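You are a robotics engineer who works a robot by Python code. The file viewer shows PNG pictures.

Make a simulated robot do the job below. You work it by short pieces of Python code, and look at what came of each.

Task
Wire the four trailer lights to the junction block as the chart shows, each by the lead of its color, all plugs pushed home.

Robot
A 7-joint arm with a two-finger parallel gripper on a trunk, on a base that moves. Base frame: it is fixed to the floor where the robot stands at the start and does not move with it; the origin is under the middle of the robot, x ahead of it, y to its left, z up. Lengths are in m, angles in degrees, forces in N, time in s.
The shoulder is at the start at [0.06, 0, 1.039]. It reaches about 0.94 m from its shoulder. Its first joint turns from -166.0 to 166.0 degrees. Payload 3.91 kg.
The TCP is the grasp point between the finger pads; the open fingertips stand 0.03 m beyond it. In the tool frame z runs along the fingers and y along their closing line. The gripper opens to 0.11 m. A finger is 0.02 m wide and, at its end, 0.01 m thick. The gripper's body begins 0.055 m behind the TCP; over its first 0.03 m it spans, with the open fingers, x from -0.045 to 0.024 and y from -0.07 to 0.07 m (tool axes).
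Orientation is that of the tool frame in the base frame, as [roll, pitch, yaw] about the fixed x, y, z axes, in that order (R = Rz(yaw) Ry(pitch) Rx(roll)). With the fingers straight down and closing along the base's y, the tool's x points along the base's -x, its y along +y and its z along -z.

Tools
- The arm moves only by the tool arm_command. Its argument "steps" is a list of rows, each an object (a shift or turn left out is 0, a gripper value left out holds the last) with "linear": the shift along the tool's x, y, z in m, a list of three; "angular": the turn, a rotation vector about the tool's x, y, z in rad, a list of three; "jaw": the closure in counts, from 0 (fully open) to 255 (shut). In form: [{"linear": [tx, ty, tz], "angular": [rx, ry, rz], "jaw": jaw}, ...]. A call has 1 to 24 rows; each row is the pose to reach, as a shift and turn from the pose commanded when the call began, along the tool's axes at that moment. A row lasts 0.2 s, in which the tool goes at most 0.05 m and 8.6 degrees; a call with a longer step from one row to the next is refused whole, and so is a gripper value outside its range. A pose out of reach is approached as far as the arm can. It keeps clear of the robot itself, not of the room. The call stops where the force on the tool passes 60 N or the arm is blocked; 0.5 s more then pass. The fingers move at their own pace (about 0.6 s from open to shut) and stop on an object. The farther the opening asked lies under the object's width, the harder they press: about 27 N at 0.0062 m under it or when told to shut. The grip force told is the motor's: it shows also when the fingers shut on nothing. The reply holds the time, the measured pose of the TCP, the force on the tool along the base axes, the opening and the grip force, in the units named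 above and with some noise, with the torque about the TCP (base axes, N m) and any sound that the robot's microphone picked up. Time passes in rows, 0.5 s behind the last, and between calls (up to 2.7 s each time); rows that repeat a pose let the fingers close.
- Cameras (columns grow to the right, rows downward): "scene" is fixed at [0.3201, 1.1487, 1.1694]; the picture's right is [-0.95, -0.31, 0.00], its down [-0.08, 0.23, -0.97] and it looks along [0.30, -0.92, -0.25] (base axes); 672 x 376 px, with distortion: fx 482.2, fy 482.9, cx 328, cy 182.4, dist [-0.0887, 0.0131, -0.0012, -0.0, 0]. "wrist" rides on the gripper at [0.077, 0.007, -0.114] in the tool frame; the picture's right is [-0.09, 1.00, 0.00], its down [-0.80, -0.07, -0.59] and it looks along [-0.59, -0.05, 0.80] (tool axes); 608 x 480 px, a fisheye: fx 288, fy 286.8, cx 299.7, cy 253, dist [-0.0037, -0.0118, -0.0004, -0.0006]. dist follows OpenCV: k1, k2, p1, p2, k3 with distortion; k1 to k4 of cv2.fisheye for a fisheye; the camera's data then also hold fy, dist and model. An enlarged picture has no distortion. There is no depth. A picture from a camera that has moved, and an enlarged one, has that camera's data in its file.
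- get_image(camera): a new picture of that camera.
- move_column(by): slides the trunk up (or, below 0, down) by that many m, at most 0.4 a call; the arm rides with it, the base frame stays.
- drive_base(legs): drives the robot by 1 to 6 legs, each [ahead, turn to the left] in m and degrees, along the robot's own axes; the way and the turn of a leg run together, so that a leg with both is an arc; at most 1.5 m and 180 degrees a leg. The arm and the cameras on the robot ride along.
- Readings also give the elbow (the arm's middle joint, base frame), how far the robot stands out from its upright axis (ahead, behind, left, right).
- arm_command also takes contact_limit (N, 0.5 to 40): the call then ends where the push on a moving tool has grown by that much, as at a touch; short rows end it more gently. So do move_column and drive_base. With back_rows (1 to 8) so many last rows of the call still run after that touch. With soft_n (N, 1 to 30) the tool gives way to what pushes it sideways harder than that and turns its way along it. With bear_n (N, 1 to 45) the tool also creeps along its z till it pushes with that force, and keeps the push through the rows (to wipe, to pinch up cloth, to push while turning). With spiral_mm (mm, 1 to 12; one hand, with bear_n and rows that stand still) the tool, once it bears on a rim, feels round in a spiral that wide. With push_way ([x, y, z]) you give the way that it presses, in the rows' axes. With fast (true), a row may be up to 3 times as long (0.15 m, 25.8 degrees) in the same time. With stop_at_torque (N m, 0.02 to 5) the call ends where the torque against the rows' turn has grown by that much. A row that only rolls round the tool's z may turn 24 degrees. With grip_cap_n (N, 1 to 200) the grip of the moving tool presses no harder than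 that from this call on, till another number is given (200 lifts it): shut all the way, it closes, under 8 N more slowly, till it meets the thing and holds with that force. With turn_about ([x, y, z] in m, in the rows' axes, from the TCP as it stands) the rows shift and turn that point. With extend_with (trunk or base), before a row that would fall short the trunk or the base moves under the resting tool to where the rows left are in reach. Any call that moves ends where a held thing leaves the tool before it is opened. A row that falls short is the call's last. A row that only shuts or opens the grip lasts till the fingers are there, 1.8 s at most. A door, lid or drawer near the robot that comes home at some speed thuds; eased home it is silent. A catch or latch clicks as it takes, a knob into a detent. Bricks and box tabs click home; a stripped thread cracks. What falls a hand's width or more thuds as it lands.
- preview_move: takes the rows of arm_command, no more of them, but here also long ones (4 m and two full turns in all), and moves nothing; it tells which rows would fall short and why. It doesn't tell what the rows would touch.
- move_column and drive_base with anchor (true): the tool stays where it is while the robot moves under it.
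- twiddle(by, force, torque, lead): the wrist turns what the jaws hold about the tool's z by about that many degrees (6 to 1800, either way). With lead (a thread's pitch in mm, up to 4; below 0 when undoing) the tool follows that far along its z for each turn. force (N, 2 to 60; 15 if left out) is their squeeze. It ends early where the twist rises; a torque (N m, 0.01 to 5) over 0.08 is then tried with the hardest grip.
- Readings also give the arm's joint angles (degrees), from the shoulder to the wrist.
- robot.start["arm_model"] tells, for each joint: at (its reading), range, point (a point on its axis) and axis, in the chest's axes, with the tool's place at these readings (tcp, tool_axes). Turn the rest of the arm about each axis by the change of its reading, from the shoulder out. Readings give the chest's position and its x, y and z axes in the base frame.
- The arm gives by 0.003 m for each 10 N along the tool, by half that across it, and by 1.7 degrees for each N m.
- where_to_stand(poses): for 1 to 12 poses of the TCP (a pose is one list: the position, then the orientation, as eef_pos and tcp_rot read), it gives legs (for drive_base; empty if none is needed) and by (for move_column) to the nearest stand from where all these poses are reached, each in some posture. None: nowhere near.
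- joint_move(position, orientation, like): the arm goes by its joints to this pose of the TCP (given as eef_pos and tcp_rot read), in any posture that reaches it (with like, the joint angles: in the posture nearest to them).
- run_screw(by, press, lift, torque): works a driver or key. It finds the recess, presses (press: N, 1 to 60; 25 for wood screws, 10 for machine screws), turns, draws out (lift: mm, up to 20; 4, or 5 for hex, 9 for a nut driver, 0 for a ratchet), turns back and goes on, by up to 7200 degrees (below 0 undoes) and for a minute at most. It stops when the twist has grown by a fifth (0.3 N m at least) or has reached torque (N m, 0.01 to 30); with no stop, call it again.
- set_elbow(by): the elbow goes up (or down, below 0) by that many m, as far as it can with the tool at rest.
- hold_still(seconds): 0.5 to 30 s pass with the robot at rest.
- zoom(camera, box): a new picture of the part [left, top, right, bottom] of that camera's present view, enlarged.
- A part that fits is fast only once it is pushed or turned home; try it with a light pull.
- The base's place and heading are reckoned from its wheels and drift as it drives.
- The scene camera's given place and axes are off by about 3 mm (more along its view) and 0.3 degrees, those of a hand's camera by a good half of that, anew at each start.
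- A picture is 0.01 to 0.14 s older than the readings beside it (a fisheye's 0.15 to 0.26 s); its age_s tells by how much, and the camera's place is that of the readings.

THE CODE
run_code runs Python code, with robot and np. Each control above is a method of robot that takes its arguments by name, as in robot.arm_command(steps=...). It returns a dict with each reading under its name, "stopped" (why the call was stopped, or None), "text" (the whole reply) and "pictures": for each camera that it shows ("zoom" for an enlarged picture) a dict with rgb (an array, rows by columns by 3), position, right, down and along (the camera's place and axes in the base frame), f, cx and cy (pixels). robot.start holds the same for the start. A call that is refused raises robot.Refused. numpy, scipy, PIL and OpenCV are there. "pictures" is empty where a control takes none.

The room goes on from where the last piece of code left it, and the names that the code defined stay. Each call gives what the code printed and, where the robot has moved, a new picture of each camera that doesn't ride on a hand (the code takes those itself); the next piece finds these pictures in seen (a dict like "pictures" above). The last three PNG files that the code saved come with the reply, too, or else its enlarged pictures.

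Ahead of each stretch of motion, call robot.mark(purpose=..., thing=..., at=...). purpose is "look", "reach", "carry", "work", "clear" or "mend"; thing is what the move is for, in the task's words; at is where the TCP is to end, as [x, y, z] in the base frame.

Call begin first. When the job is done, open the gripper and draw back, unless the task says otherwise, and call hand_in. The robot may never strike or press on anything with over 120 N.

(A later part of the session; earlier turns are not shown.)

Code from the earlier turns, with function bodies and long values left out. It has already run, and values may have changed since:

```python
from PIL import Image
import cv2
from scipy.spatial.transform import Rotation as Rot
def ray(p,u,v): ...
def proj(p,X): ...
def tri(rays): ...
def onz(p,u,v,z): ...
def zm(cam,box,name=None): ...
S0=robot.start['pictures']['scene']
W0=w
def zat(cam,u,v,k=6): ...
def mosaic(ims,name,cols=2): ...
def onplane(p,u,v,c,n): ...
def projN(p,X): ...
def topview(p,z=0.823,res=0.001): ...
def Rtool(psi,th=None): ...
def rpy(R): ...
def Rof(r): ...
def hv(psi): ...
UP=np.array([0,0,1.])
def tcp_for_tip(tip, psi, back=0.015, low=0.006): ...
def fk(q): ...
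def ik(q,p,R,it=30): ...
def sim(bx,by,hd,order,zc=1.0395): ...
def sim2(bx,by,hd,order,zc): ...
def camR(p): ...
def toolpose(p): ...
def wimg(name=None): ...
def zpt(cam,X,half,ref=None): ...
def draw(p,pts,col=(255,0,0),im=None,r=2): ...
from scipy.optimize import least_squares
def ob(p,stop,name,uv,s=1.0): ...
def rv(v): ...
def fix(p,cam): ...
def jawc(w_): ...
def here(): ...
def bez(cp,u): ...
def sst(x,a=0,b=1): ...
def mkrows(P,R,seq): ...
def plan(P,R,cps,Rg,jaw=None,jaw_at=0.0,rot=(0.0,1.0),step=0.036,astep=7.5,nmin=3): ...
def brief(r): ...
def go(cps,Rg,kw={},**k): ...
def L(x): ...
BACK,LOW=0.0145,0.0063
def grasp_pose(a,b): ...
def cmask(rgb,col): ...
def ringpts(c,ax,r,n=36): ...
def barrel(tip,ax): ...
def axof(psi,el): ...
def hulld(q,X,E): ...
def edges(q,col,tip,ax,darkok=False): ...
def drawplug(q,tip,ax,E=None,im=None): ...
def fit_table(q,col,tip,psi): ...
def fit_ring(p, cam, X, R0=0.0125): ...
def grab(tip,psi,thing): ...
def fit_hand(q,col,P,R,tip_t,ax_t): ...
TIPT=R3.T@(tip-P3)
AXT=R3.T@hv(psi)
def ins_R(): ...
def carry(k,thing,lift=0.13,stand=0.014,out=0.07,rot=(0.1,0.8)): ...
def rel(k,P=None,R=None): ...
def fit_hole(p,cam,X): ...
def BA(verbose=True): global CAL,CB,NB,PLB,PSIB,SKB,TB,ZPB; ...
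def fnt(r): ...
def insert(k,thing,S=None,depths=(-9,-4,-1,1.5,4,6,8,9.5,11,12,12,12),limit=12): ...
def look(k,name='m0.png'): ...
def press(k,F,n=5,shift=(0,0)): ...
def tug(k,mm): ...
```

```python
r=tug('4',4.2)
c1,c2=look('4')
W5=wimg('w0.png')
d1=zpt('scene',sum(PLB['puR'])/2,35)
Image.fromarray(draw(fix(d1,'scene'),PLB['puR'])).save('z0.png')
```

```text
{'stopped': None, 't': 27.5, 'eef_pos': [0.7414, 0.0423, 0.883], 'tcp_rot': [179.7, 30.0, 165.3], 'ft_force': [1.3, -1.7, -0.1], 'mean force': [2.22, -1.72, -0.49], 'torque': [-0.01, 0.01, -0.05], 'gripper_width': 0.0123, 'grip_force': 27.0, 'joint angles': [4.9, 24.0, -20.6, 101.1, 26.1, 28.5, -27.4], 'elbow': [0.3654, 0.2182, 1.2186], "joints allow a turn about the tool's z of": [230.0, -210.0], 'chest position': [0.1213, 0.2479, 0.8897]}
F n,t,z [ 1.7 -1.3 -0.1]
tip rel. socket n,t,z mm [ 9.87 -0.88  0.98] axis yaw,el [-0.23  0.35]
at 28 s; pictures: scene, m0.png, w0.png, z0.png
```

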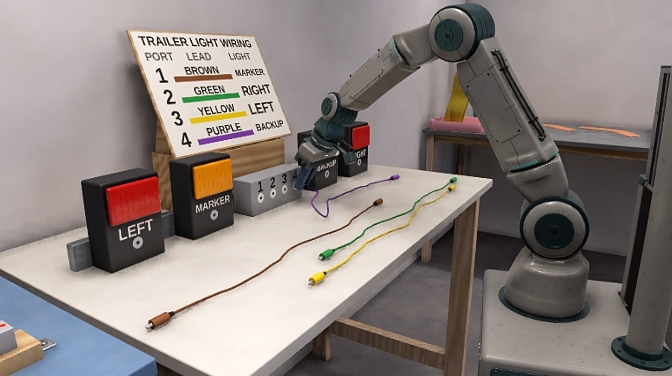

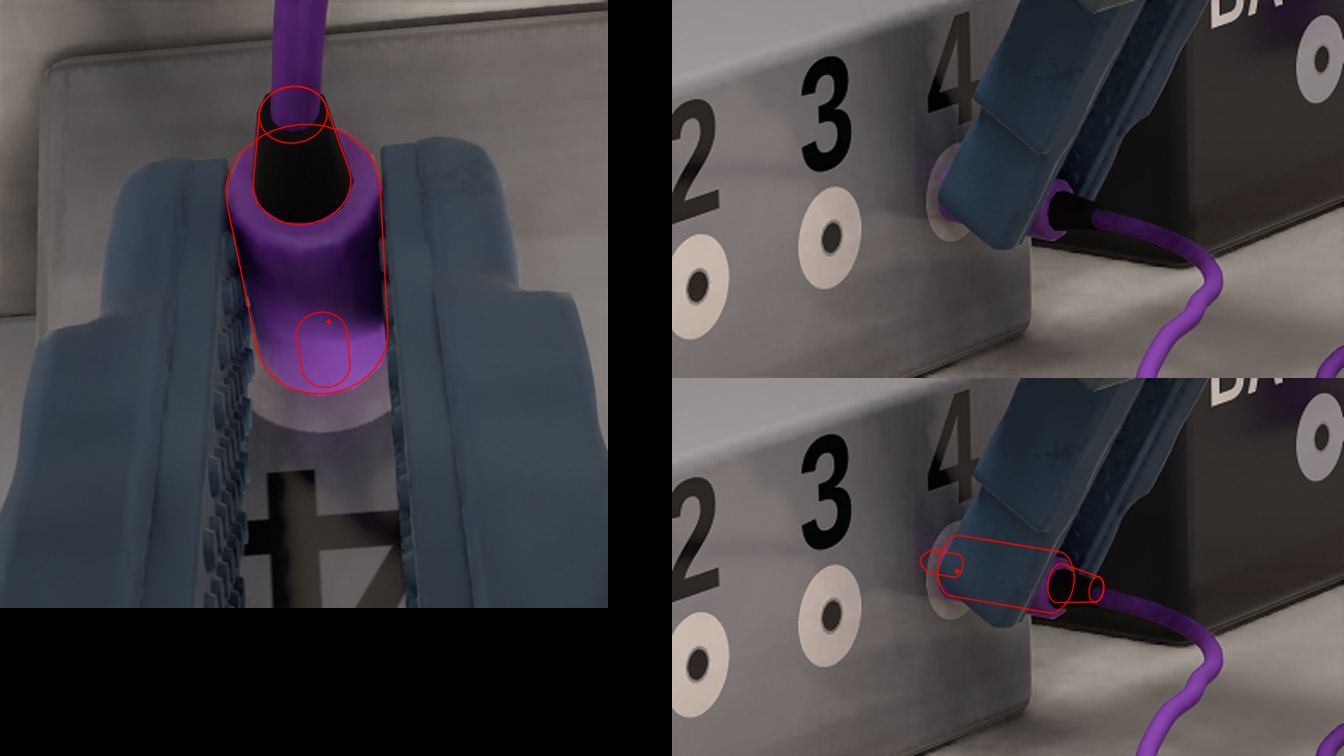

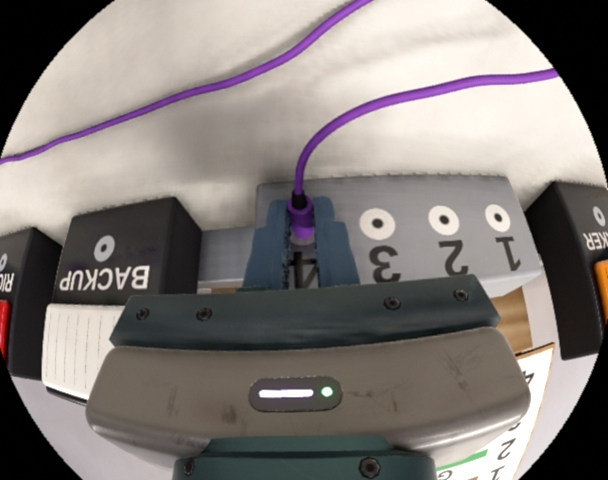

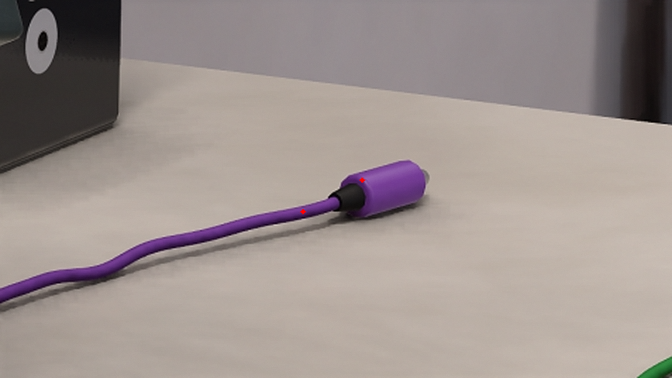

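```python
def boxpts(xs,ys,zs): return [[x,y,z] for x in xs for y in ys for z in zs]
HAND=np.array(boxpts((-0.01,0.01),(-0.03,0.03),(0.03,))+boxpts((-0.024,0.024),(-0.07,0.07),(-0.055,-0.102))+boxpts((-0.045,),(-0.045,0.045),(-0.055,-0.092))+boxpts((-0.045,0.045),(-0.045,0.045),(-0.135,))+boxpts((-0.055,0.055),(-0.06,0.06),(-0.205,))+boxpts((0.07,0.102),(-0.015,0.03),(-0.106,-0.14)))
def clear(seq):
    X=[p+HAND@R.T for p,R,_ in seq]
    print('max n mm',[int(((x-CB)@NB).max()*1000) for x in X]); print('min z mm',[int((x[:,2].min()-0.82)*1000) for x in X])
def scene_plug(key,guess=None,psi=None):
    a,b=PLB[key]; a=a if guess is None else guess
    psi=np.arctan2(*(PLB[key][0]-b)[[1,0]]) if psi is None else psi
    d1=zpt('scene',a-hv(psi)*0.023,45/np.linalg.norm(a-S0['position']))
    return fit_table(fix(d1,'scene'),key[:2],a,psi)
g=onz(fix(d1,'scene'),428,178,ZPB); print(g)
tip,psi,im=scene_plug('puR',g,np.radians(-110)); Image.fromarray(im).save('z0.png')
print((tip-CB)@NB,(tip-CB)@TB)
def hover_plan(tip,psi,h=0.035,up=0.12):
    P,R=here(); H=tcp_for_tip(tip,psi,BACK,LOW)+UP*h
    return P,R,H,plan(P,R,[P+UP*up-NB*0.05,H+UP*0.09,H],Rtool(psi),jaw=jawc(0.036),jaw_at=0.3,rot=(0.12,0.92))
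P,R,H,seq=hover_plan(tip,psi); clear(seq); print(len(seq),robot.preview_move(steps=mkrows(P,R,seq))['text'])
Image.fromarray(topview(fix(seen['scene'],'scene'))).save('m0.png')
```

```text
[ 0.5519 -0.279   0.8271]
fit tip [ 0.5535 -0.2816  0.8271] psi -116.5623617581076 med res 0.07735379589798747 0.0044716649512697
-0.12973163924101339 -0.39195177657852875
max n mm [-5, -8, -15, -23, -31, -36, -40, -43, -46, -49, -48, -46, -44, -42, -41, -41, -41, -43, -40, -34, -30, -30, -31, -31]
min z mm [36, 44, 58, 74, 88, 98, 104, 109, 111, 113, 113, 113, 112, 110, 107, 103, 98, 91, 83, 73, 61, 48, 38, 35]
24 every row is in reach
at 28 s; pictures: scene, z0.png, m0.png
```

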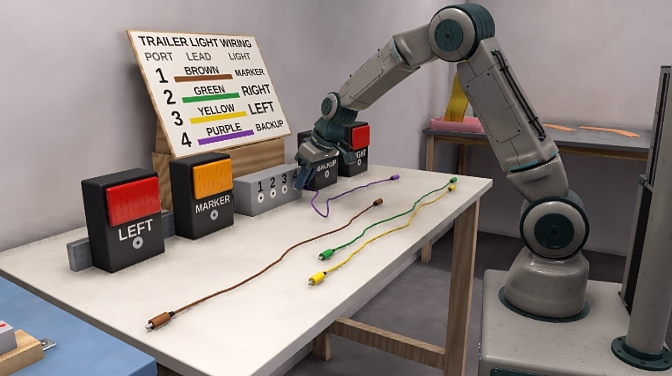

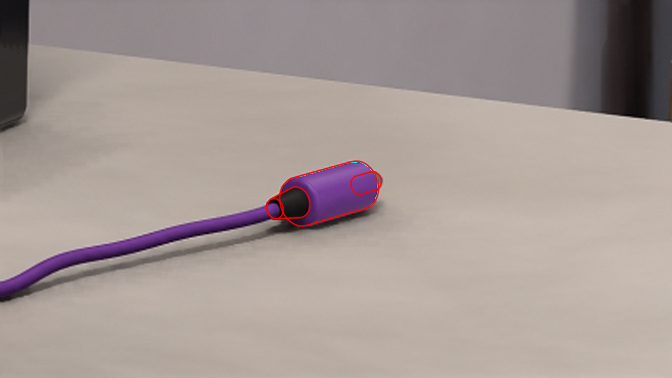

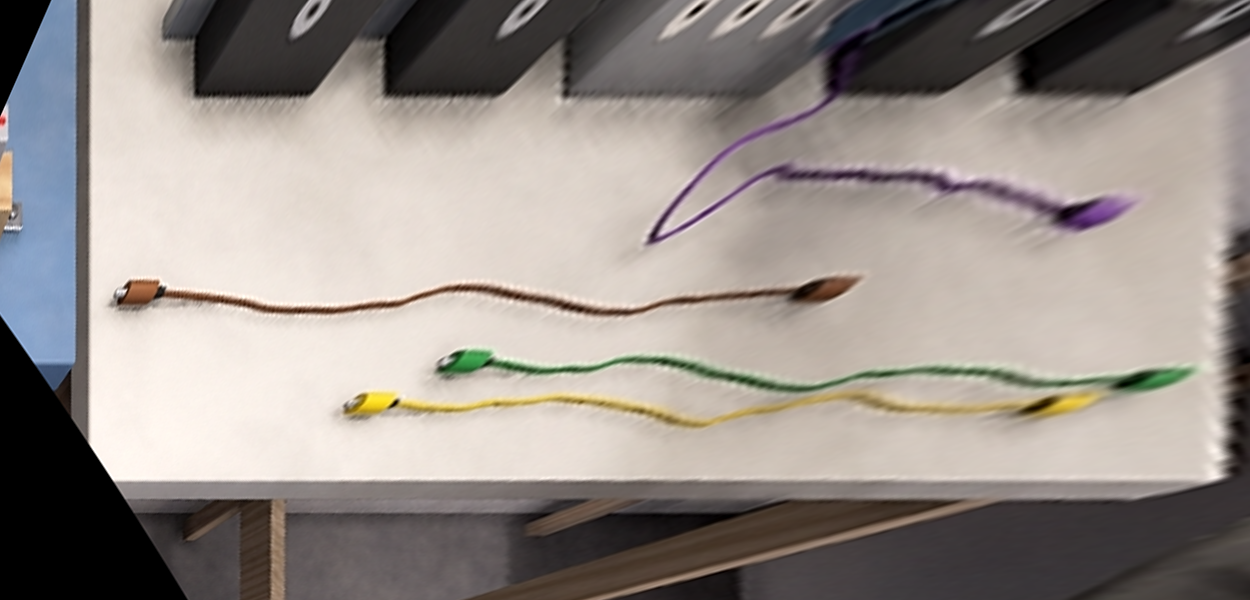

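```python
def release(thing):
    P,R=here(); robot.mark(purpose='clear',thing=thing,at=L(P))
    r=robot.arm_command(steps=[{'jaw':jawc(0.034)}]); print('release',r['gripper_width'],r['stopped'],r.get('heard'))
def to_hover(tip,psi,thing,col,h=0.035,up=0.12,mid=[]):
    P,R=here(); G=tcp_for_tip(tip,psi,BACK,LOW); H=G+UP*h
    robot.mark(purpose='reach',thing=thing,at=L(G))
    r=go([P+UP*up-NB*0.06]+mid+[H+UP*0.09,H],Rtool(psi),rot=(0.12,0.92))
    wimg('w0.png')
    b1=zpt('wrist',tip-hv(psi)*0.023,55); t2,p2,im=fit_table(fix(b1,'wrist'),col,tip,psi)
    Image.fromarray(im).save('z0.png'); print('shift mm',(t2-tip)*1000,'eef-cam mm',(np.array(r['eef_pos'])-here()[0])*1000)
    return t2,p2,r,b1
release('purple lead, plug in port 4')
tip,psi,r,b1=to_hover(tip,psi,'purple lead, right plug','pu')
c2=zpt('scene',SKB['4']-NB*0.015,32); Image.fromarray(np.vstack([c2['rgb'],drawplug(fix(c2,'scene'),SKB['4']+NB*0.009,NB)])).save('z1.png')
```

```text
release 0.0336 None None
{'stopped': None, 't': 33.4, 'eef_pos': [0.5746, -0.2503, 0.883], 'tcp_rot': [-179.8, 29.7, 64.1], 'ft_force': [-0.4, -0.4, -0.7], 'torque': [0.02, 0.0, 0.01], 'gripper_width': 0.0336, 'grip_force': 0.0, 'joint angles': [11.2, 49.6, -57.3, 76.2, 15.8, 57.4, 57.4], 'elbow': [0.4724, 0.1554, 1.1215], "joints allow a turn about the tool's z of": [140.0, -260.0], 'chest position': [0.1212, 0.248, 0.8895]}
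rows 24 err mm [ 2.8937  0.1469 -3.7565] deg [0.4486 0.0056 0.5725]
fit tip [ 0.5545 -0.2731  0.8271] psi -116.89751920573278 med res 0.06913216107981754 -0.047925519500261374
shift mm [1.0613 8.5315 0.    ] eef-cam mm [ 1.1597 -2.9416 -0.0382]
at 33 s; pictures: scene, w0.png, z0.png, z1.png
```

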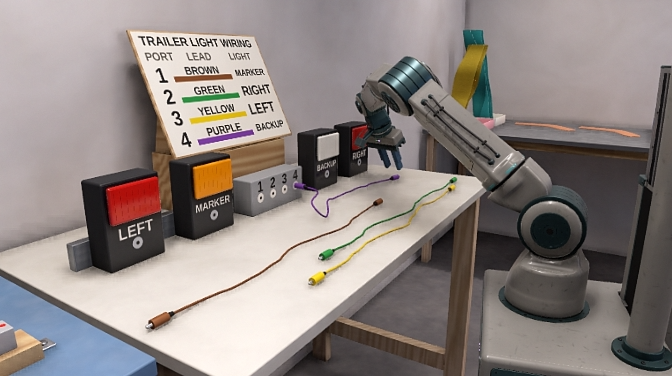

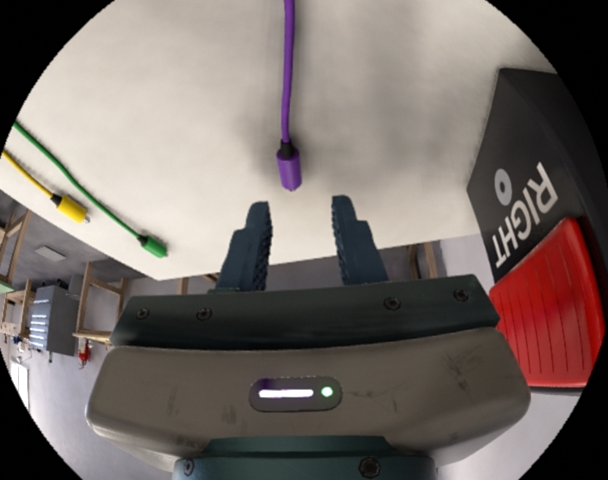

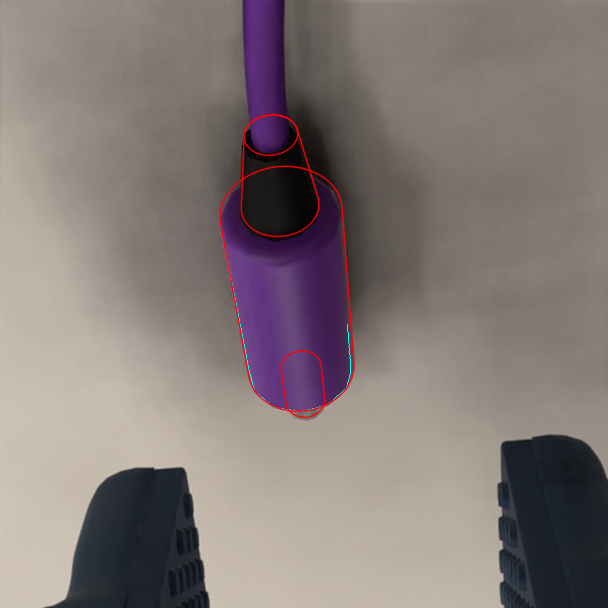

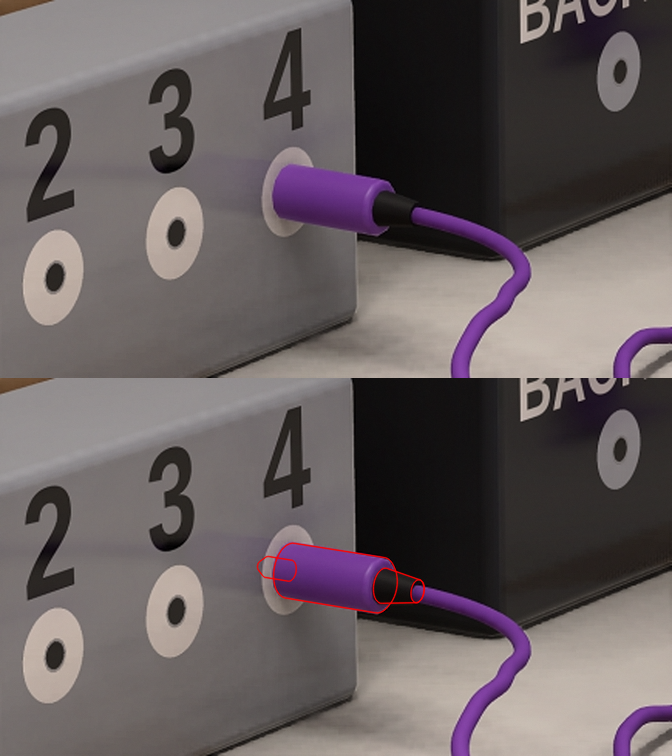

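```python
LAST=r
def arm(**kw):
    global LAST
    LAST=robot.arm_command(**kw); return LAST
def fuse(p): return 0.5*(np.array(LAST['eef_pos'])-toolpose(p)[0])
def here():
    p=wimg(); P,R=toolpose(p); return P+fuse(p),R
def fixw(p):
    q=fix(p,'wrist'); q['position']=q['position']+fuse(p); return q
def go(cps,Rg,kw={},**k):
    P,R=here(); seq=plan(P,R,cps,Rg,**k)
    r=arm(steps=mkrows(P,R,seq),**kw); brief(r)
    P2,R2=here(); print('rows',len(seq),'err mm',(P2-cps[-1])*1000,'deg',np.degrees(Rot.from_matrix(R2@Rg.T).as_rotvec()))
    return r
def grab(tip,psi,thing):
    global TIPT,AXT
    G=tcp_for_tip(tip,psi,BACK,LOW); RG=Rtool(psi)
    robot.mark(purpose='reach',thing=thing,at=L(G))
    P,R=here(); seq=plan(P,R,[G+UP*0.02,G],RG,rot=(0,0.7),nmin=4)+[(G,RG,255)]
    r=arm(steps=mkrows(P,R,seq)); brief(r)
    P2,R2=here(); print('err mm',(P2-G)*1000,'deg',np.degrees(Rot.from_matrix(R2@RG.T).as_rotvec()))
    TIPT=R2.T@(tip-(P2+G)/2); AXT=R2.T@hv(psi); TIPT[1]=0; AXT[1]=0
    return r
def inhand(col,c1=None):
    # refine the held plug's pose in tool axes from its outline
    global TIPT,AXT
    P,R=here(); c1=c1 or zpt('wrist',P+R@(TIPT-AXT*0.012),50); q=fixw(c1)
    E,sc=edges(q,col,P+R@TIPT,R@AXT,darkok=True)
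    cen=TIPT-AXT*0.023
    def pose(x):
        ax=rv([0,x[3],0])@AXT; return cen+x[:3]+ax*0.023,ax
    def f0(x):
        t,a=pose(x); return (hulld(q,barrel(P+R@t,R@a),E)+0.5)/sc*1000
    x=np.zeros(4)
    for thr in (1.5,0.7,0.4):
        ok=f0(x)>-thr
        s=least_squares(lambda x:np.r_[f0(x)[ok]/0.15/np.sqrt(ok.sum()/12),x/[0.0007,0.0003,0.0007,0.015]],x,x_scale=[.001,.001,.001,.02]); x=s.x
    print('in-hand change mm',x[:3]*1000,'pitch',np.degrees(x[3]),'n',ok.sum(),'res',np.median(np.abs(f0(x)[ok])))
    TIPT,AXT=pose(x); print('TIPT',TIPT,'AXT',AXT)
    return drawplug(q,P+R@TIPT,R@AXT,E[ok])
def aim(k,col):
    wimg('w0.png'); P,R=here(); c1=zpt('wrist',P+R@(TIPT-AXT*0.012),50); im=inhand(col,c1)
    c1f=dict(c1); c1f['position']=c1['position']+fuse(c1)
    uv,Xc,r0,imr=fit_hole(c1f,'wrist',SKB[k]); d=Xc-SKB[k]; print('hole seen vs model t,z mm',d@TB*1000,d[2]*1000,'r',r0)
    c2=zpt('scene',SKB[k]-NB*0.02,36/np.linalg.norm(SKB[k]-S0['position']))
    mosaic([draw(fixw(c1),[Xc],im=im),np.vstack([c2['rgb'],drawplug(fix(c2,'scene'),P+R@TIPT,R@AXT,im=draw(fix(c2,'scene'),[SKB[k]]))])],'m0.png')
    rel(k); return SKB[k]+TB*(d@TB)+UP*d[2]*0.8
r=grab(tip,psi,'purple lead, right plug')
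if r['stopped'] is None and 0.0105<r['gripper_width']<0.014:
    Image.fromarray(inhand('pu')).save('z0.png')
    r=carry('BACKUP','purple lead, plug to the BACKUP light',lift=0.10,out=0.09,rot=(0.08,0.8))
    S=aim('BACKUP','pu')
```

```text
{'stopped': None, 't': 34.9, 'eef_pos': [0.5703, -0.2396, 0.8526], 'tcp_rot': [179.6, 30.0, 62.5], 'ft_force': [0.7, -0.2, 0.3], 'torque': [0.02, -0.03, -0.01], 'gripper_width': 0.0129, 'grip_force': 26.5, 'joint angles': [9.2, 50.7, -57.3, 80.8, 16.3, 53.3, 59.7], 'elbow': [0.479, 0.1668, 1.1126], "joints allow a turn about the tool's z of": [140.0, -270.0], 'chest position': [0.1211, 0.248, 0.8895]}
err mm [-1.7351  0.0009  1.2184] deg [-0.228  -0.2482 -0.4089]
in-hand change mm [-1.2535  0.0066  0.3242] pitch -0.005925896096948072 n 206 res 0.10145026353493769
TIPT [-0.0212  0.      0.0411] AXT [-0.8652  0.      0.5013]
{'stopped': None, 't': 39.9, 'eef_pos': [0.6798, -0.0972, 0.8854], 'tcp_rot': [-179.9, 29.9, 165.6], 'ft_force': [0.3, -0.1, -0.3], 'torque': [-0.05, 0.02, -0.02], 'gripper_width': 0.0129, 'grip_force': 27.2, 'joint angles': [30.0, 25.6, -11.0, 96.8, 31.1, 34.0, -47.1], 'elbow': [0.3494, 0.1404, 1.2136], "joints allow a turn about the tool's z of": [240.0, -190.0], 'chest position': [0.1211, 0.248, 0.8895]}
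rows 23 err mm [0.0132 0.6228 0.2587] deg [ 0.168   0.1269 -0.1084]
in-hand change mm [-0.1213 -0.1219  0.092 ] pitch -0.15103994703207943 n 234 res 0.05834796280623074
TIPT [-0.0214 -0.0001  0.0412] AXT [-0.8666  0.      0.499 ]
hole seen vs model t,z mm 1.1324593811600066 -0.4290600076446438 r 0.0032485796188860337
tip rel. socket n,t,z mm [-14.06   0.47   0.19] axis yaw,el [-0.11 -0.01]
at 40 s; pictures: scene, z0.png, w0.png, m0.png
```

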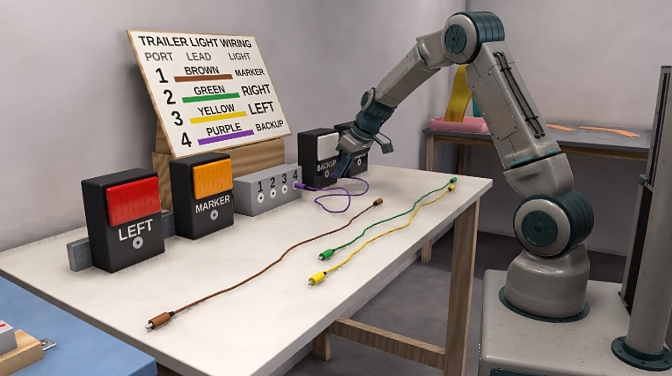

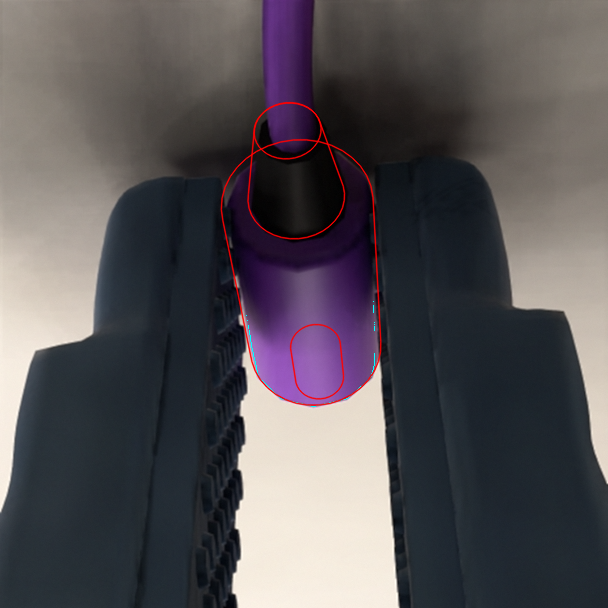

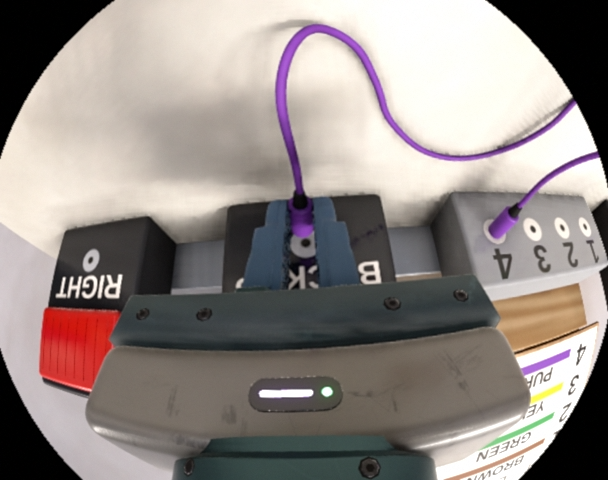

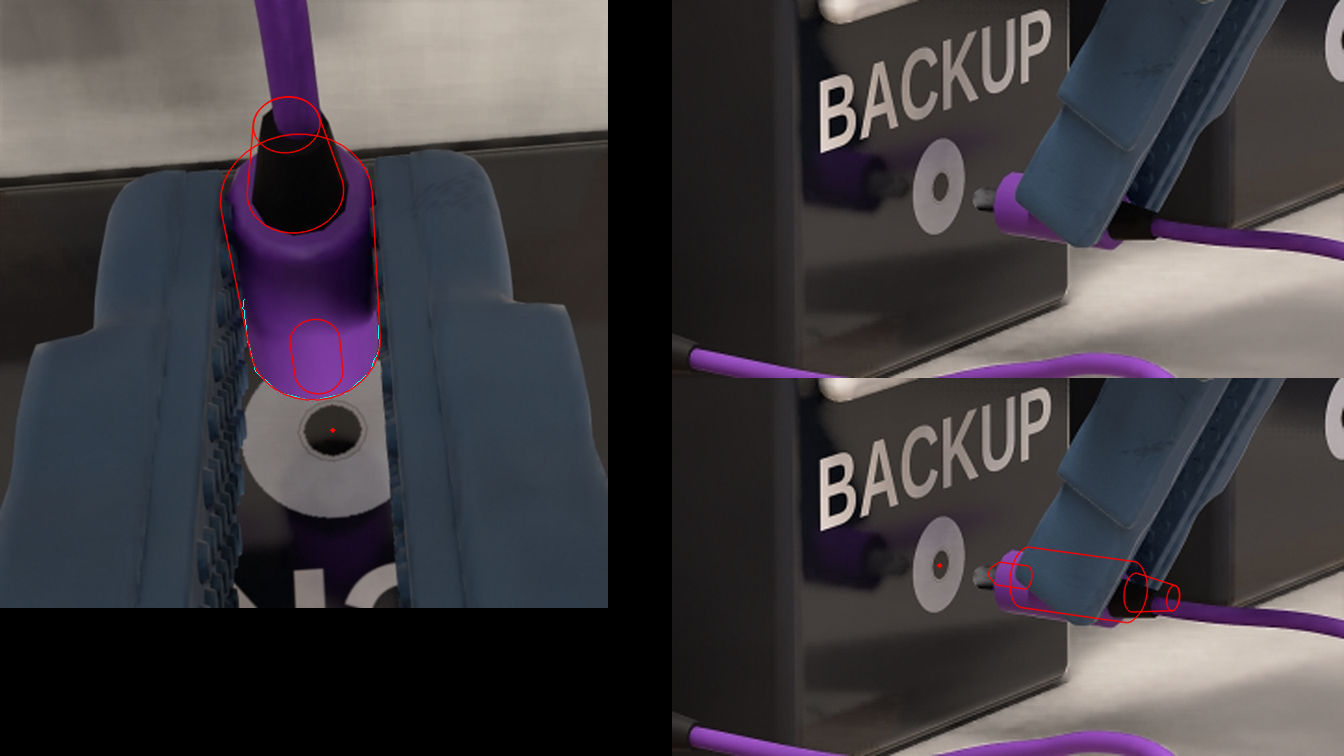

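```python
def aim2(k,col):
    # joint fit: hand offset from the hole in the wrist picture, plug pose from both outlines
    global TIPT,AXT
    P,R=here(); c1=zpt('wrist',P+R@(TIPT-AXT*0.012),50); q=fixw(c1)
    c1f=dict(c1); c1f['position']=c1['position']+fuse(c1)
    uvh,Xc,r0,_=fit_hole(c1f,'wrist',SKB[k])
    c2=zpt('scene',SKB[k]-NB*0.02,36/np.linalg.norm(SKB[k]-S0['position'])); q2=fix(c2,'scene')
    uvs,Xs,rs,_=fit_hole(c2,'scene',SKB[k]); ds=SKB[k]-Xs
    if np.linalg.norm(ds)<0.0015: q2['position']=q2['position']+ds
    E,sc=edges(q,col,P+R@TIPT,R@AXT,darkok=True)
    m=cmask(c2['rgb'],col).astype(np.uint8); m=cv2.morphologyEx(m,cv2.MORPH_OPEN,np.ones((3,3),np.uint8))
    E2=np.argwhere((m>0)&(cv2.erode(m,np.ones((3,3),np.uint8))==0))[:,::-1].astype(float); sc2=q2['f']/((SKB[k]-q2['position'])@q2['along'])
    E2=E2[hulld(q2,barrel(P+R@(TIPT+AXT*0.002),R@AXT),E2)<sc2*0.004]
    cen=TIPT-AXT*0.023
    def pose(x):
        ax=rv([0,x[3],0])@AXT; return cen+x[:3]+ax*0.023,ax
    def f1(x):
        t,a=pose(x); return (hulld(q,barrel(P+R@t,R@a),E)+0.5)/sc*1000
    def f2(x):
        t,a=pose(x); return (hulld(q2,barrel(P+x[4:]+R@t,R@a),E2)+0.5)/sc2*1000
    x=np.zeros(7)
    for thr in (1.2,0.8,0.5,0.4,0.35,0.35):
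        o1=f1(x)>-thr; o2=f2(x)>-thr
        x=least_squares(lambda x:np.r_[f1(x)[o1]/0.15/np.sqrt(o1.sum()/12),f2(x)[o2]/0.25/np.sqrt(max(o2.sum(),24)/12),(proj(q,SKB[k]-x[4:])-uvh)/1.5,x/[0.002,0.0003,0.002,0.02,0.0012,0.0012,0.0012]],x,x_scale=[.001,.001,.001,.02,.001,.001,.001],loss='soft_l1',f_scale=2).x
    TIPT,AXT=pose(x); dP=x[4:]
    print('scene hole off',ds*1000,'in-hand change',x[:3]*1000,np.degrees(x[3]),'hand offset n,t,z',np.array([dP@NB,dP@TB,dP[2]])*1000,'n',o1.sum(),o2.sum()); print('TIPT',TIPT,AXT)
    rel(k,P+dP,R)
    mosaic([draw(q,[SKB[k]-dP],im=drawplug(q,P+R@TIPT,R@AXT,E[o1])),np.vstack([c2['rgb'],drawplug(q2,P+dP+R@TIPT,R@AXT,E2[o2],im=draw(q2,[SKB[k]]))])],'m0.png')
    return SKB[k]-dP
S=aim2('BACKUP','pu')
```

```text
scene hole off [ 0.1114  0.4356 -0.0982] in-hand change [-1.7109 -0.0992  2.6983] -0.8763212678283632 hand offset n,t,z [ 1.8968 -1.15   -0.4697] n 243 231
TIPT [-0.0233 -0.0002  0.0436] [-0.8741  0.      0.4857]
tip rel. socket n,t,z mm [-9.34 -0.78 -1.42] axis yaw,el [-0.11  0.86]
at 40 s; pictures: m0.png
```

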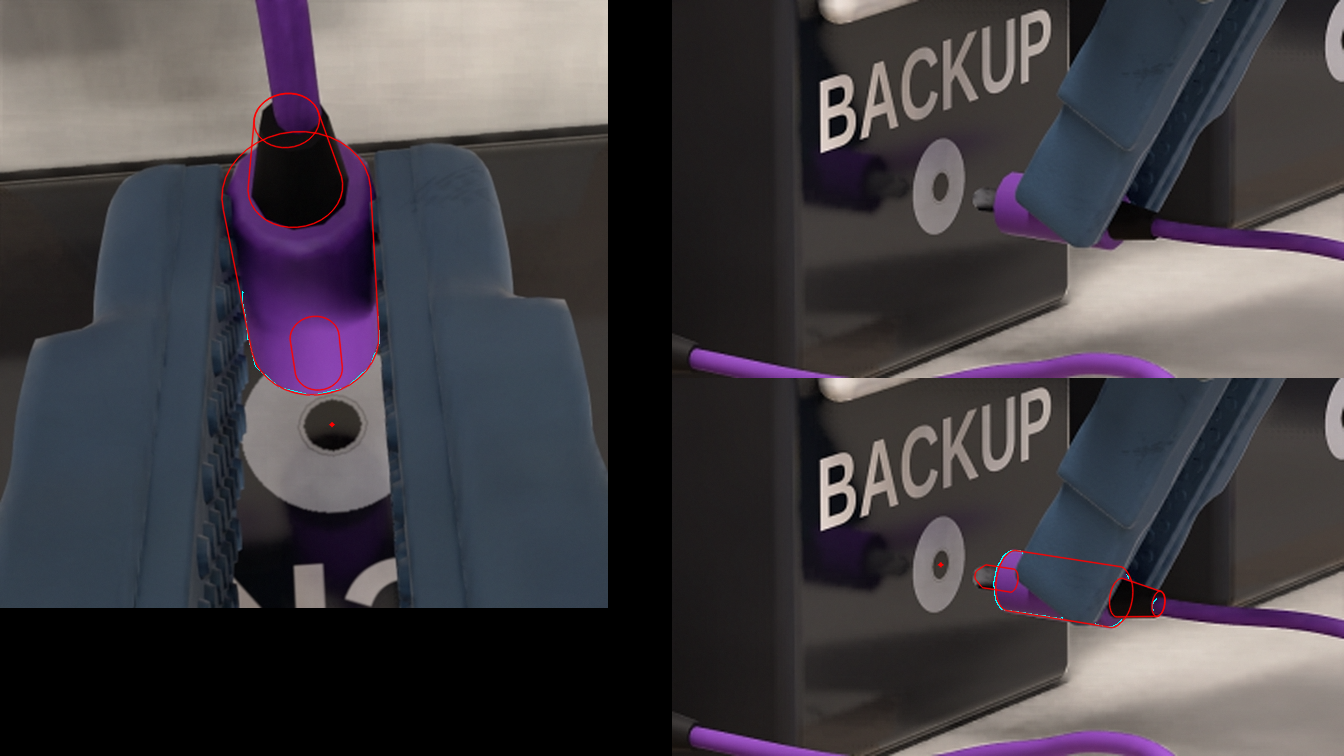

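```python
def insert(k,thing,S,limit=8,end=5):
    RG=ins_R(); P,R=here(); d0=(P+R@TIPT-S)@NB*1000
    robot.mark(purpose='work',thing=thing,at=L(S+NB*0.009-RG@TIPT))
    n=int(np.ceil((end-d0)/3.5)); depths=np.linspace(d0,end,n+1)[1:]
    seq=[(S+NB*d/1000-RG@TIPT,RG,None) for d in depths]
    r=arm(steps=mkrows(P,R,seq),contact_limit=limit); brief(r); print('F n,t,z',fnt(r)); rel(k); return r
def press(k,F,n=5,shift=(0,0)):
    P,R=here(); d=TB*shift[0]/1000+UP*shift[1]/1000
    r=arm(steps=[{'linear':L(R.T@d)}]*n,bear_n=F,push_way=L(R.T@NB)); brief(r); print('F n,t,z',fnt(r)); rel(k); return r
def tug(k,pull=4):
    P,R=here(); mm=(max(-fnt(LAST)[0],0)+pull)/2.3; d=R.T@(-NB)*mm/1000
    r=arm(steps=[{'linear':L(d*s)} for s in (0.6,0.9,1,1)]); brief(r); print('drawn',mm,'F n,t,z',fnt(r)); rel(k); return r
def seat(k,thing,S):
    r=insert(k,thing,S); f=fnt(r)
    if r['stopped'] is not None or f[0]<-6: print('NOT IN'); return r
    sh=[float(np.clip(x*0.15,-0.6,0.6)) if abs(x)>1.5 else 0 for x in f[1:]]
    r=press(k,22,shift=(sh[0],sh[1]-0.4))
    if 'snap' in str(r.get('heard')): r=tug(k)
    else: print('NO SNAP')
    return r
r=seat('BACKUP','purple lead, plug into the BACKUP light',S)
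c1,c2=look('BACKUP')
```

```text
{'stopped': None, 't': 41.2, 'eef_pos': [0.6927, -0.101, 0.888], 'tcp_rot': [179.9, 28.8, 166.0], 'ft_force': [-4.7, 2.0, 1.9], 'torque': [0.05, 0.08, 0.03], 'gripper_width': 0.0129, 'grip_force': 27.3, 'joint angles': [28.8, 27.6, -12.0, 92.9, 29.3, 36.9, -44.7], 'elbow': [0.3567, 0.1378, 1.2069], "joints allow a turn about the tool's z of": [240.0, -190.0], 'chest position': [0.1201, 0.2467, 0.8894]}
F n,t,z [-5.   0.8  1.9]
tip rel. socket n,t,z mm [1.21 0.46 0.41] axis yaw,el [ 0.45 -0.38]
{'stopped': None, 't': 42.4, 'eef_pos': [0.6992, -0.1028, 0.8884], 'tcp_rot': [179.8, 28.2, 166.0], 'ft_force': [-14.3, 4.0, 1.6], 'mean force': [-10.52, 3.04, 0.36], 'torque': [0.11, 0.34, -0.02], 'gripper_width': 0.0129, 'grip_force': 27.0, 'joint angles': [28.4, 28.8, -12.4, 90.9, 28.6, 38.1, -43.5], 'elbow': [0.3669, 0.1377, 1.2028], "joints allow a turn about the tool's z of": [240.0, -190.0], 'chest position': [0.1192, 0.2484, 0.8903], 'heard': 'snap'}
F n,t,z [-14.8   0.3   1.6]
tip rel. socket n,t,z mm [8.28 0.14 0.56] axis yaw,el [ 0.41 -0.8 ]
{'stopped': None, 't': 43.3, 'eef_pos': [0.6994, -0.1039, 0.8864], 'tcp_rot': [-179.5, 29.1, 166.0], 'ft_force': [1.2, -3.3, 0.2], 'torque': [-0.08, 0.0, -0.08], 'gripper_width': 0.0129, 'grip_force': 26.4, 'joint angles': [28.3, 28.1, -12.2, 92.3, 29.0, 36.2, -43.8], 'elbow': [0.3633, 0.1383, 1.208], "joints allow a turn about the tool's z of": [240.0, -190.0], 'chest position': [0.1209, 0.2481, 0.8898]}
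drawn 8.173913043478262 F n,t,z [ 2.  -2.9  0.2]
tip rel. socket n,t,z mm [ 7.88 -0.45  0.49] axis yaw,el [ 0.02 -0.02]
at 43 s; pictures: scene, m0.png
```

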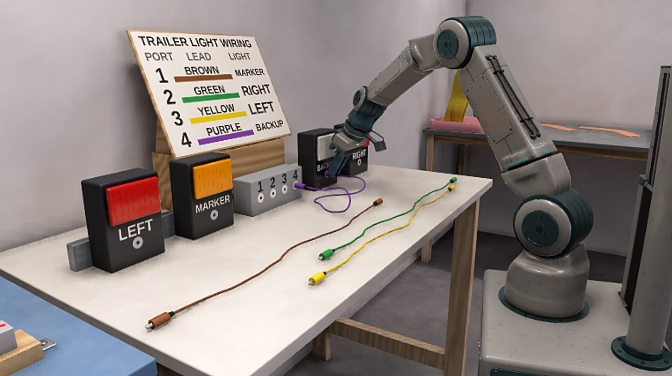

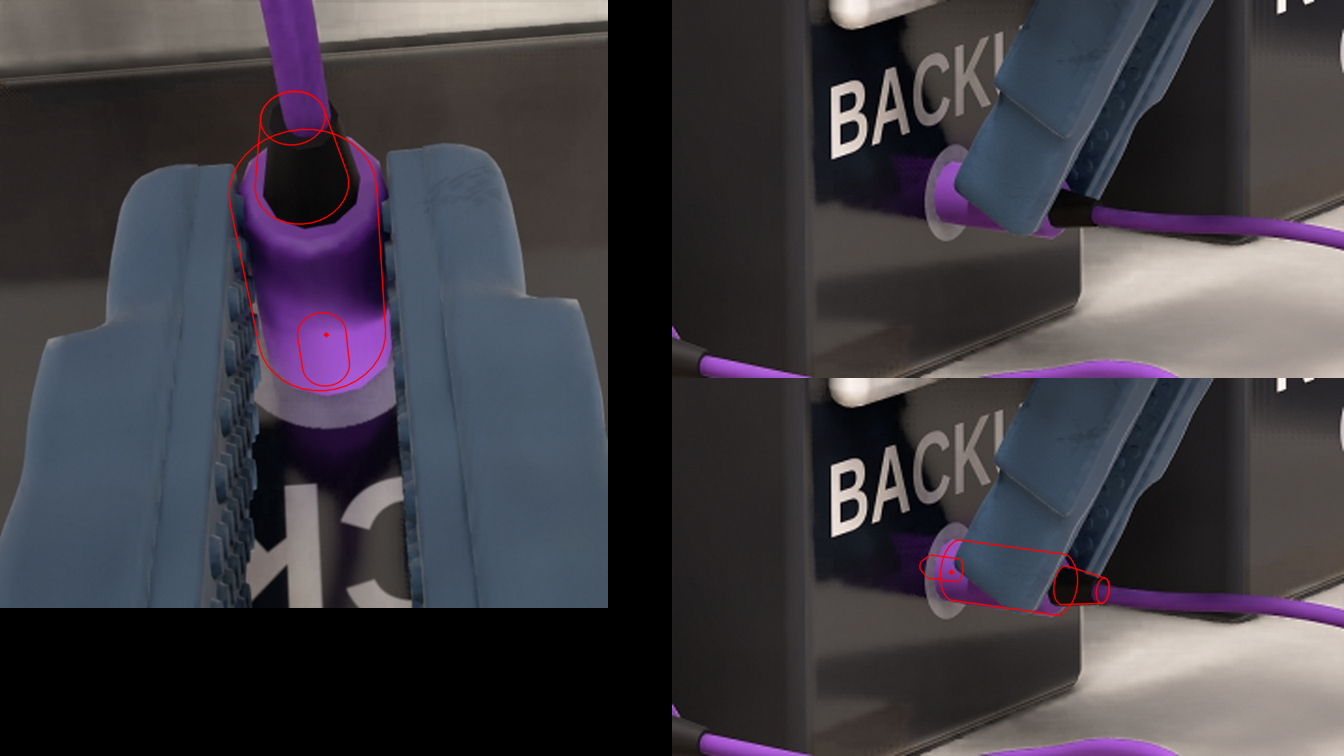

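```python
pw=dict(W0); 
for k_ in ('position','right','down','along'): pw[k_]=b1[k_]
pw=fix(pw,'wrist'); print(proj(pw,SKB['RIGHT']), (onplane(pw,503.5,187,CB,NB)-SKB['RIGHT'])*1000, proj(pw,PLB['yeR'][0]),proj(pw,PLB['grR'][1]))
tip,psi,im=scene_plug('brR'); print(PLB['brR'])
z_=zm('scene',[260,150,420,240]); mosaic([im,z_['rgb']],'m0.png')
wimg('w0.png')
a,b=PLB['brR']; psi=np.arctan2(*(a-b)[[1,0]]); tip=(a+b)/2+hv(psi)*0.0235
P,R,H,seq=hover_plan(tip,psi); clear(seq); print(len(seq),robot.preview_move(steps=mkrows(P,R,seq))['text'])
```

```text
[503.113  194.3206] [ 0.912   4.006  -2.5028] [ 92.6807 224.2852] [140.9665 239.8305]
fit tip [ 0.5511 -0.01    0.8271] psi -104.11937379664217 med res 0.06860693010291606 -0.0006487633375748434
(array([ 0.5508, -0.0106,  0.8271]), array([0.5621, 0.0366, 0.8271]))
max n mm [-11, -15, -23, -37, -50, -61, -70, -78, -86, -92, -95, -97, -100, -104, -108, -114, -120, -125, -129, -130, -130]
min z mm [39, 48, 63, 81, 96, 105, 110, 113, 114, 115, 114, 111, 108, 104, 98, 89, 78, 64, 49, 39, 35]
21 every row is in reach
at 43 s; pictures: scene, m0.png, w0.png
```

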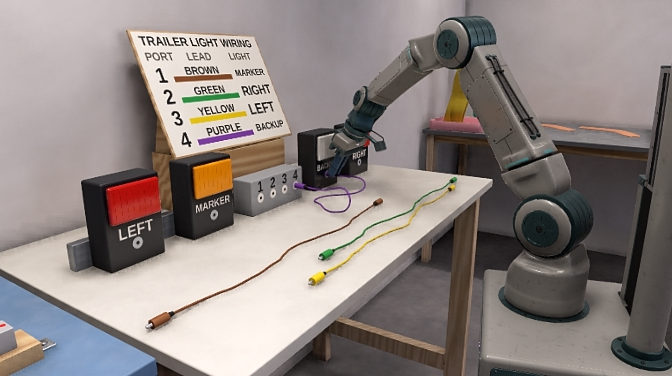

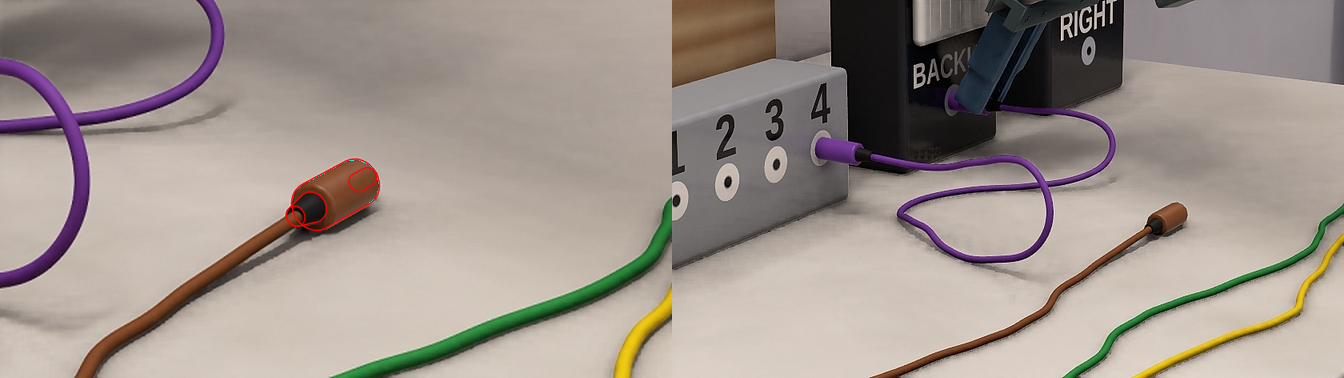

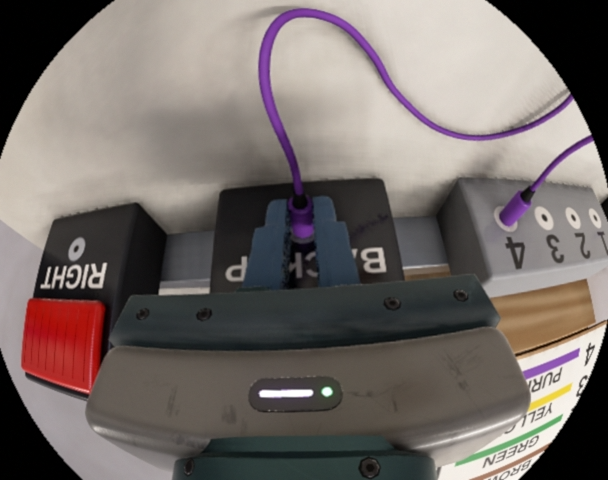

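```python
def hovercheck(tip,psi,col,socks=(),dP=None):
    P,R=here(); W=wimg('w0.png'); rays=[]; ims=[]
    for k in socks:
        dist=np.linalg.norm(SKB[k]-W['position']); p=zpt('wrist',SKB[k],max(14,6.5/dist)); pf=dict(p); pf['position']=p['position']+fuse(p)
        uv,Xc,r0,imr=fit_ring(pf,'wrist',SKB[k],0.0108); d=Xc-SKB[k]; print(k,'ring off t,z',round(d@TB*1000,2),round(d[2]*1000,2),'r',round(r0*1000,2)); ims.append(cv2.resize(imr,(304,304)))
        if abs(r0-0.0108)<0.0006: rays.append((k,)+ray(fixw(p),*uv))
    if dP is None:
        def f(x):
            o_=[x/0.0025]
            for k,o,d in rays:
                e=SKB[k]-o-x; o_.append((e/np.linalg.norm(e)-d)/0.003)
            return np.concatenate(o_)
        dP=least_squares(f,np.zeros(3),x_scale=0.001).x
    print('hand offset',dP*1000)
    b1=zpt('wrist',tip-hv(psi)*0.023,55); q=fixw(b1); q['position']=q['position']+dP
    t2,p2,im=fit_table(q,col,tip,psi); print('shift mm',(t2-tip)*1000)
    fs=fix(zpt('scene',tip-hv(psi)*0.025+UP*0.022,55/np.linalg.norm(tip-S0['position'])),'scene'); w_=LAST['gripper_width']/2
    ims_=drawplug(fs,t2,hv(p2))
    for y in (-w_,w_):
        X=np.array([P+dP+R@[x,y,z] for x,z in [(-0.01,0.0),(-0.01,0.03),(0.01,0.03),(0.01,0.0)]]); cv2.polylines(ims_,[np.round(projN(fs,X)*16).astype(np.int32)],False,(255,0,0),1,cv2.LINE_AA,4)
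    print('scene px/mm',fs['f']/((tip-fs['position'])@fs['along'])/1000)
    mosaic([im,np.vstack([fs['rgb'],ims_])]+([np.vstack(ims[:2])] if ims else []),'m0.png',3)
    return t2-dP,p2
def to_hover(tip,psi,thing,h=0.035,up=0.12,mid=[]):
    P,R=here(); G=tcp_for_tip(tip,psi,BACK,LOW); H=G+UP*h
    robot.mark(purpose='reach',thing=thing,at=L(G))
    return go([P+UP*up-NB*0.06]+mid+[H+UP*0.09,H],Rtool(psi),rot=(0.12,0.92))
def seated(k,name='z1.png'):
    c2=zpt('scene',SKB[k]-NB*0.015,36/np.linalg.norm(SKB[k]-S0['position'])); Image.fromarray(np.hstack([c2['rgb'],drawplug(fix(c2,'scene'),SKB[k]+NB*0.009,NB)])).save(name)
release('purple lead, plug in the BACKUP light')
r=to_hover(tip,psi,'brown lead, right plug',up=0.10)
tip0,psi0=tip,psi
tip,psi=hovercheck(tip0,psi0,'br',['RIGHT','BACKUP'])
seated('BACKUP')
```

```text
release 0.0336 None None
{'stopped': None, 't': 48.5, 'eef_pos': [0.5582, 0.0259, 0.8858], 'tcp_rot': [179.7, 30.1, 76.7], 'ft_force': [0.4, 0.7, -0.8], 'torque': [-0.01, 0.02, -0.02], 'gripper_width': 0.0336, 'grip_force': 0.1, 'joint angles': [-19.2, 16.4, -41.2, 115.6, -25.1, 50.4, 98.4], 'elbow': [0.312, 0.2679, 1.2464], "joints allow a turn about the tool's z of": [150.0, -280.0], 'chest position': [0.1205, 0.2483, 0.8898]}
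rows 20 err mm [-1.231  -0.4528 -0.3207] deg [-0.1031 -0.2224  0.242 ]
RIGHT ring off t,z -0.79 -1.67 r 11.23
BACKUP ring off t,z -2.25 -1.56 r 10.9
hand offset [0.7982 0.8393 1.2114]
fit tip [ 0.5496 -0.0093  0.8271] psi -104.26235239559361 med res 0.058536070156540325 -0.04192081377172406
shift mm [-1.3689  0.5859  0.    ]
scene px/mm 2.9596388680436916
at 49 s; pictures: scene, w0.png, z1.png
```

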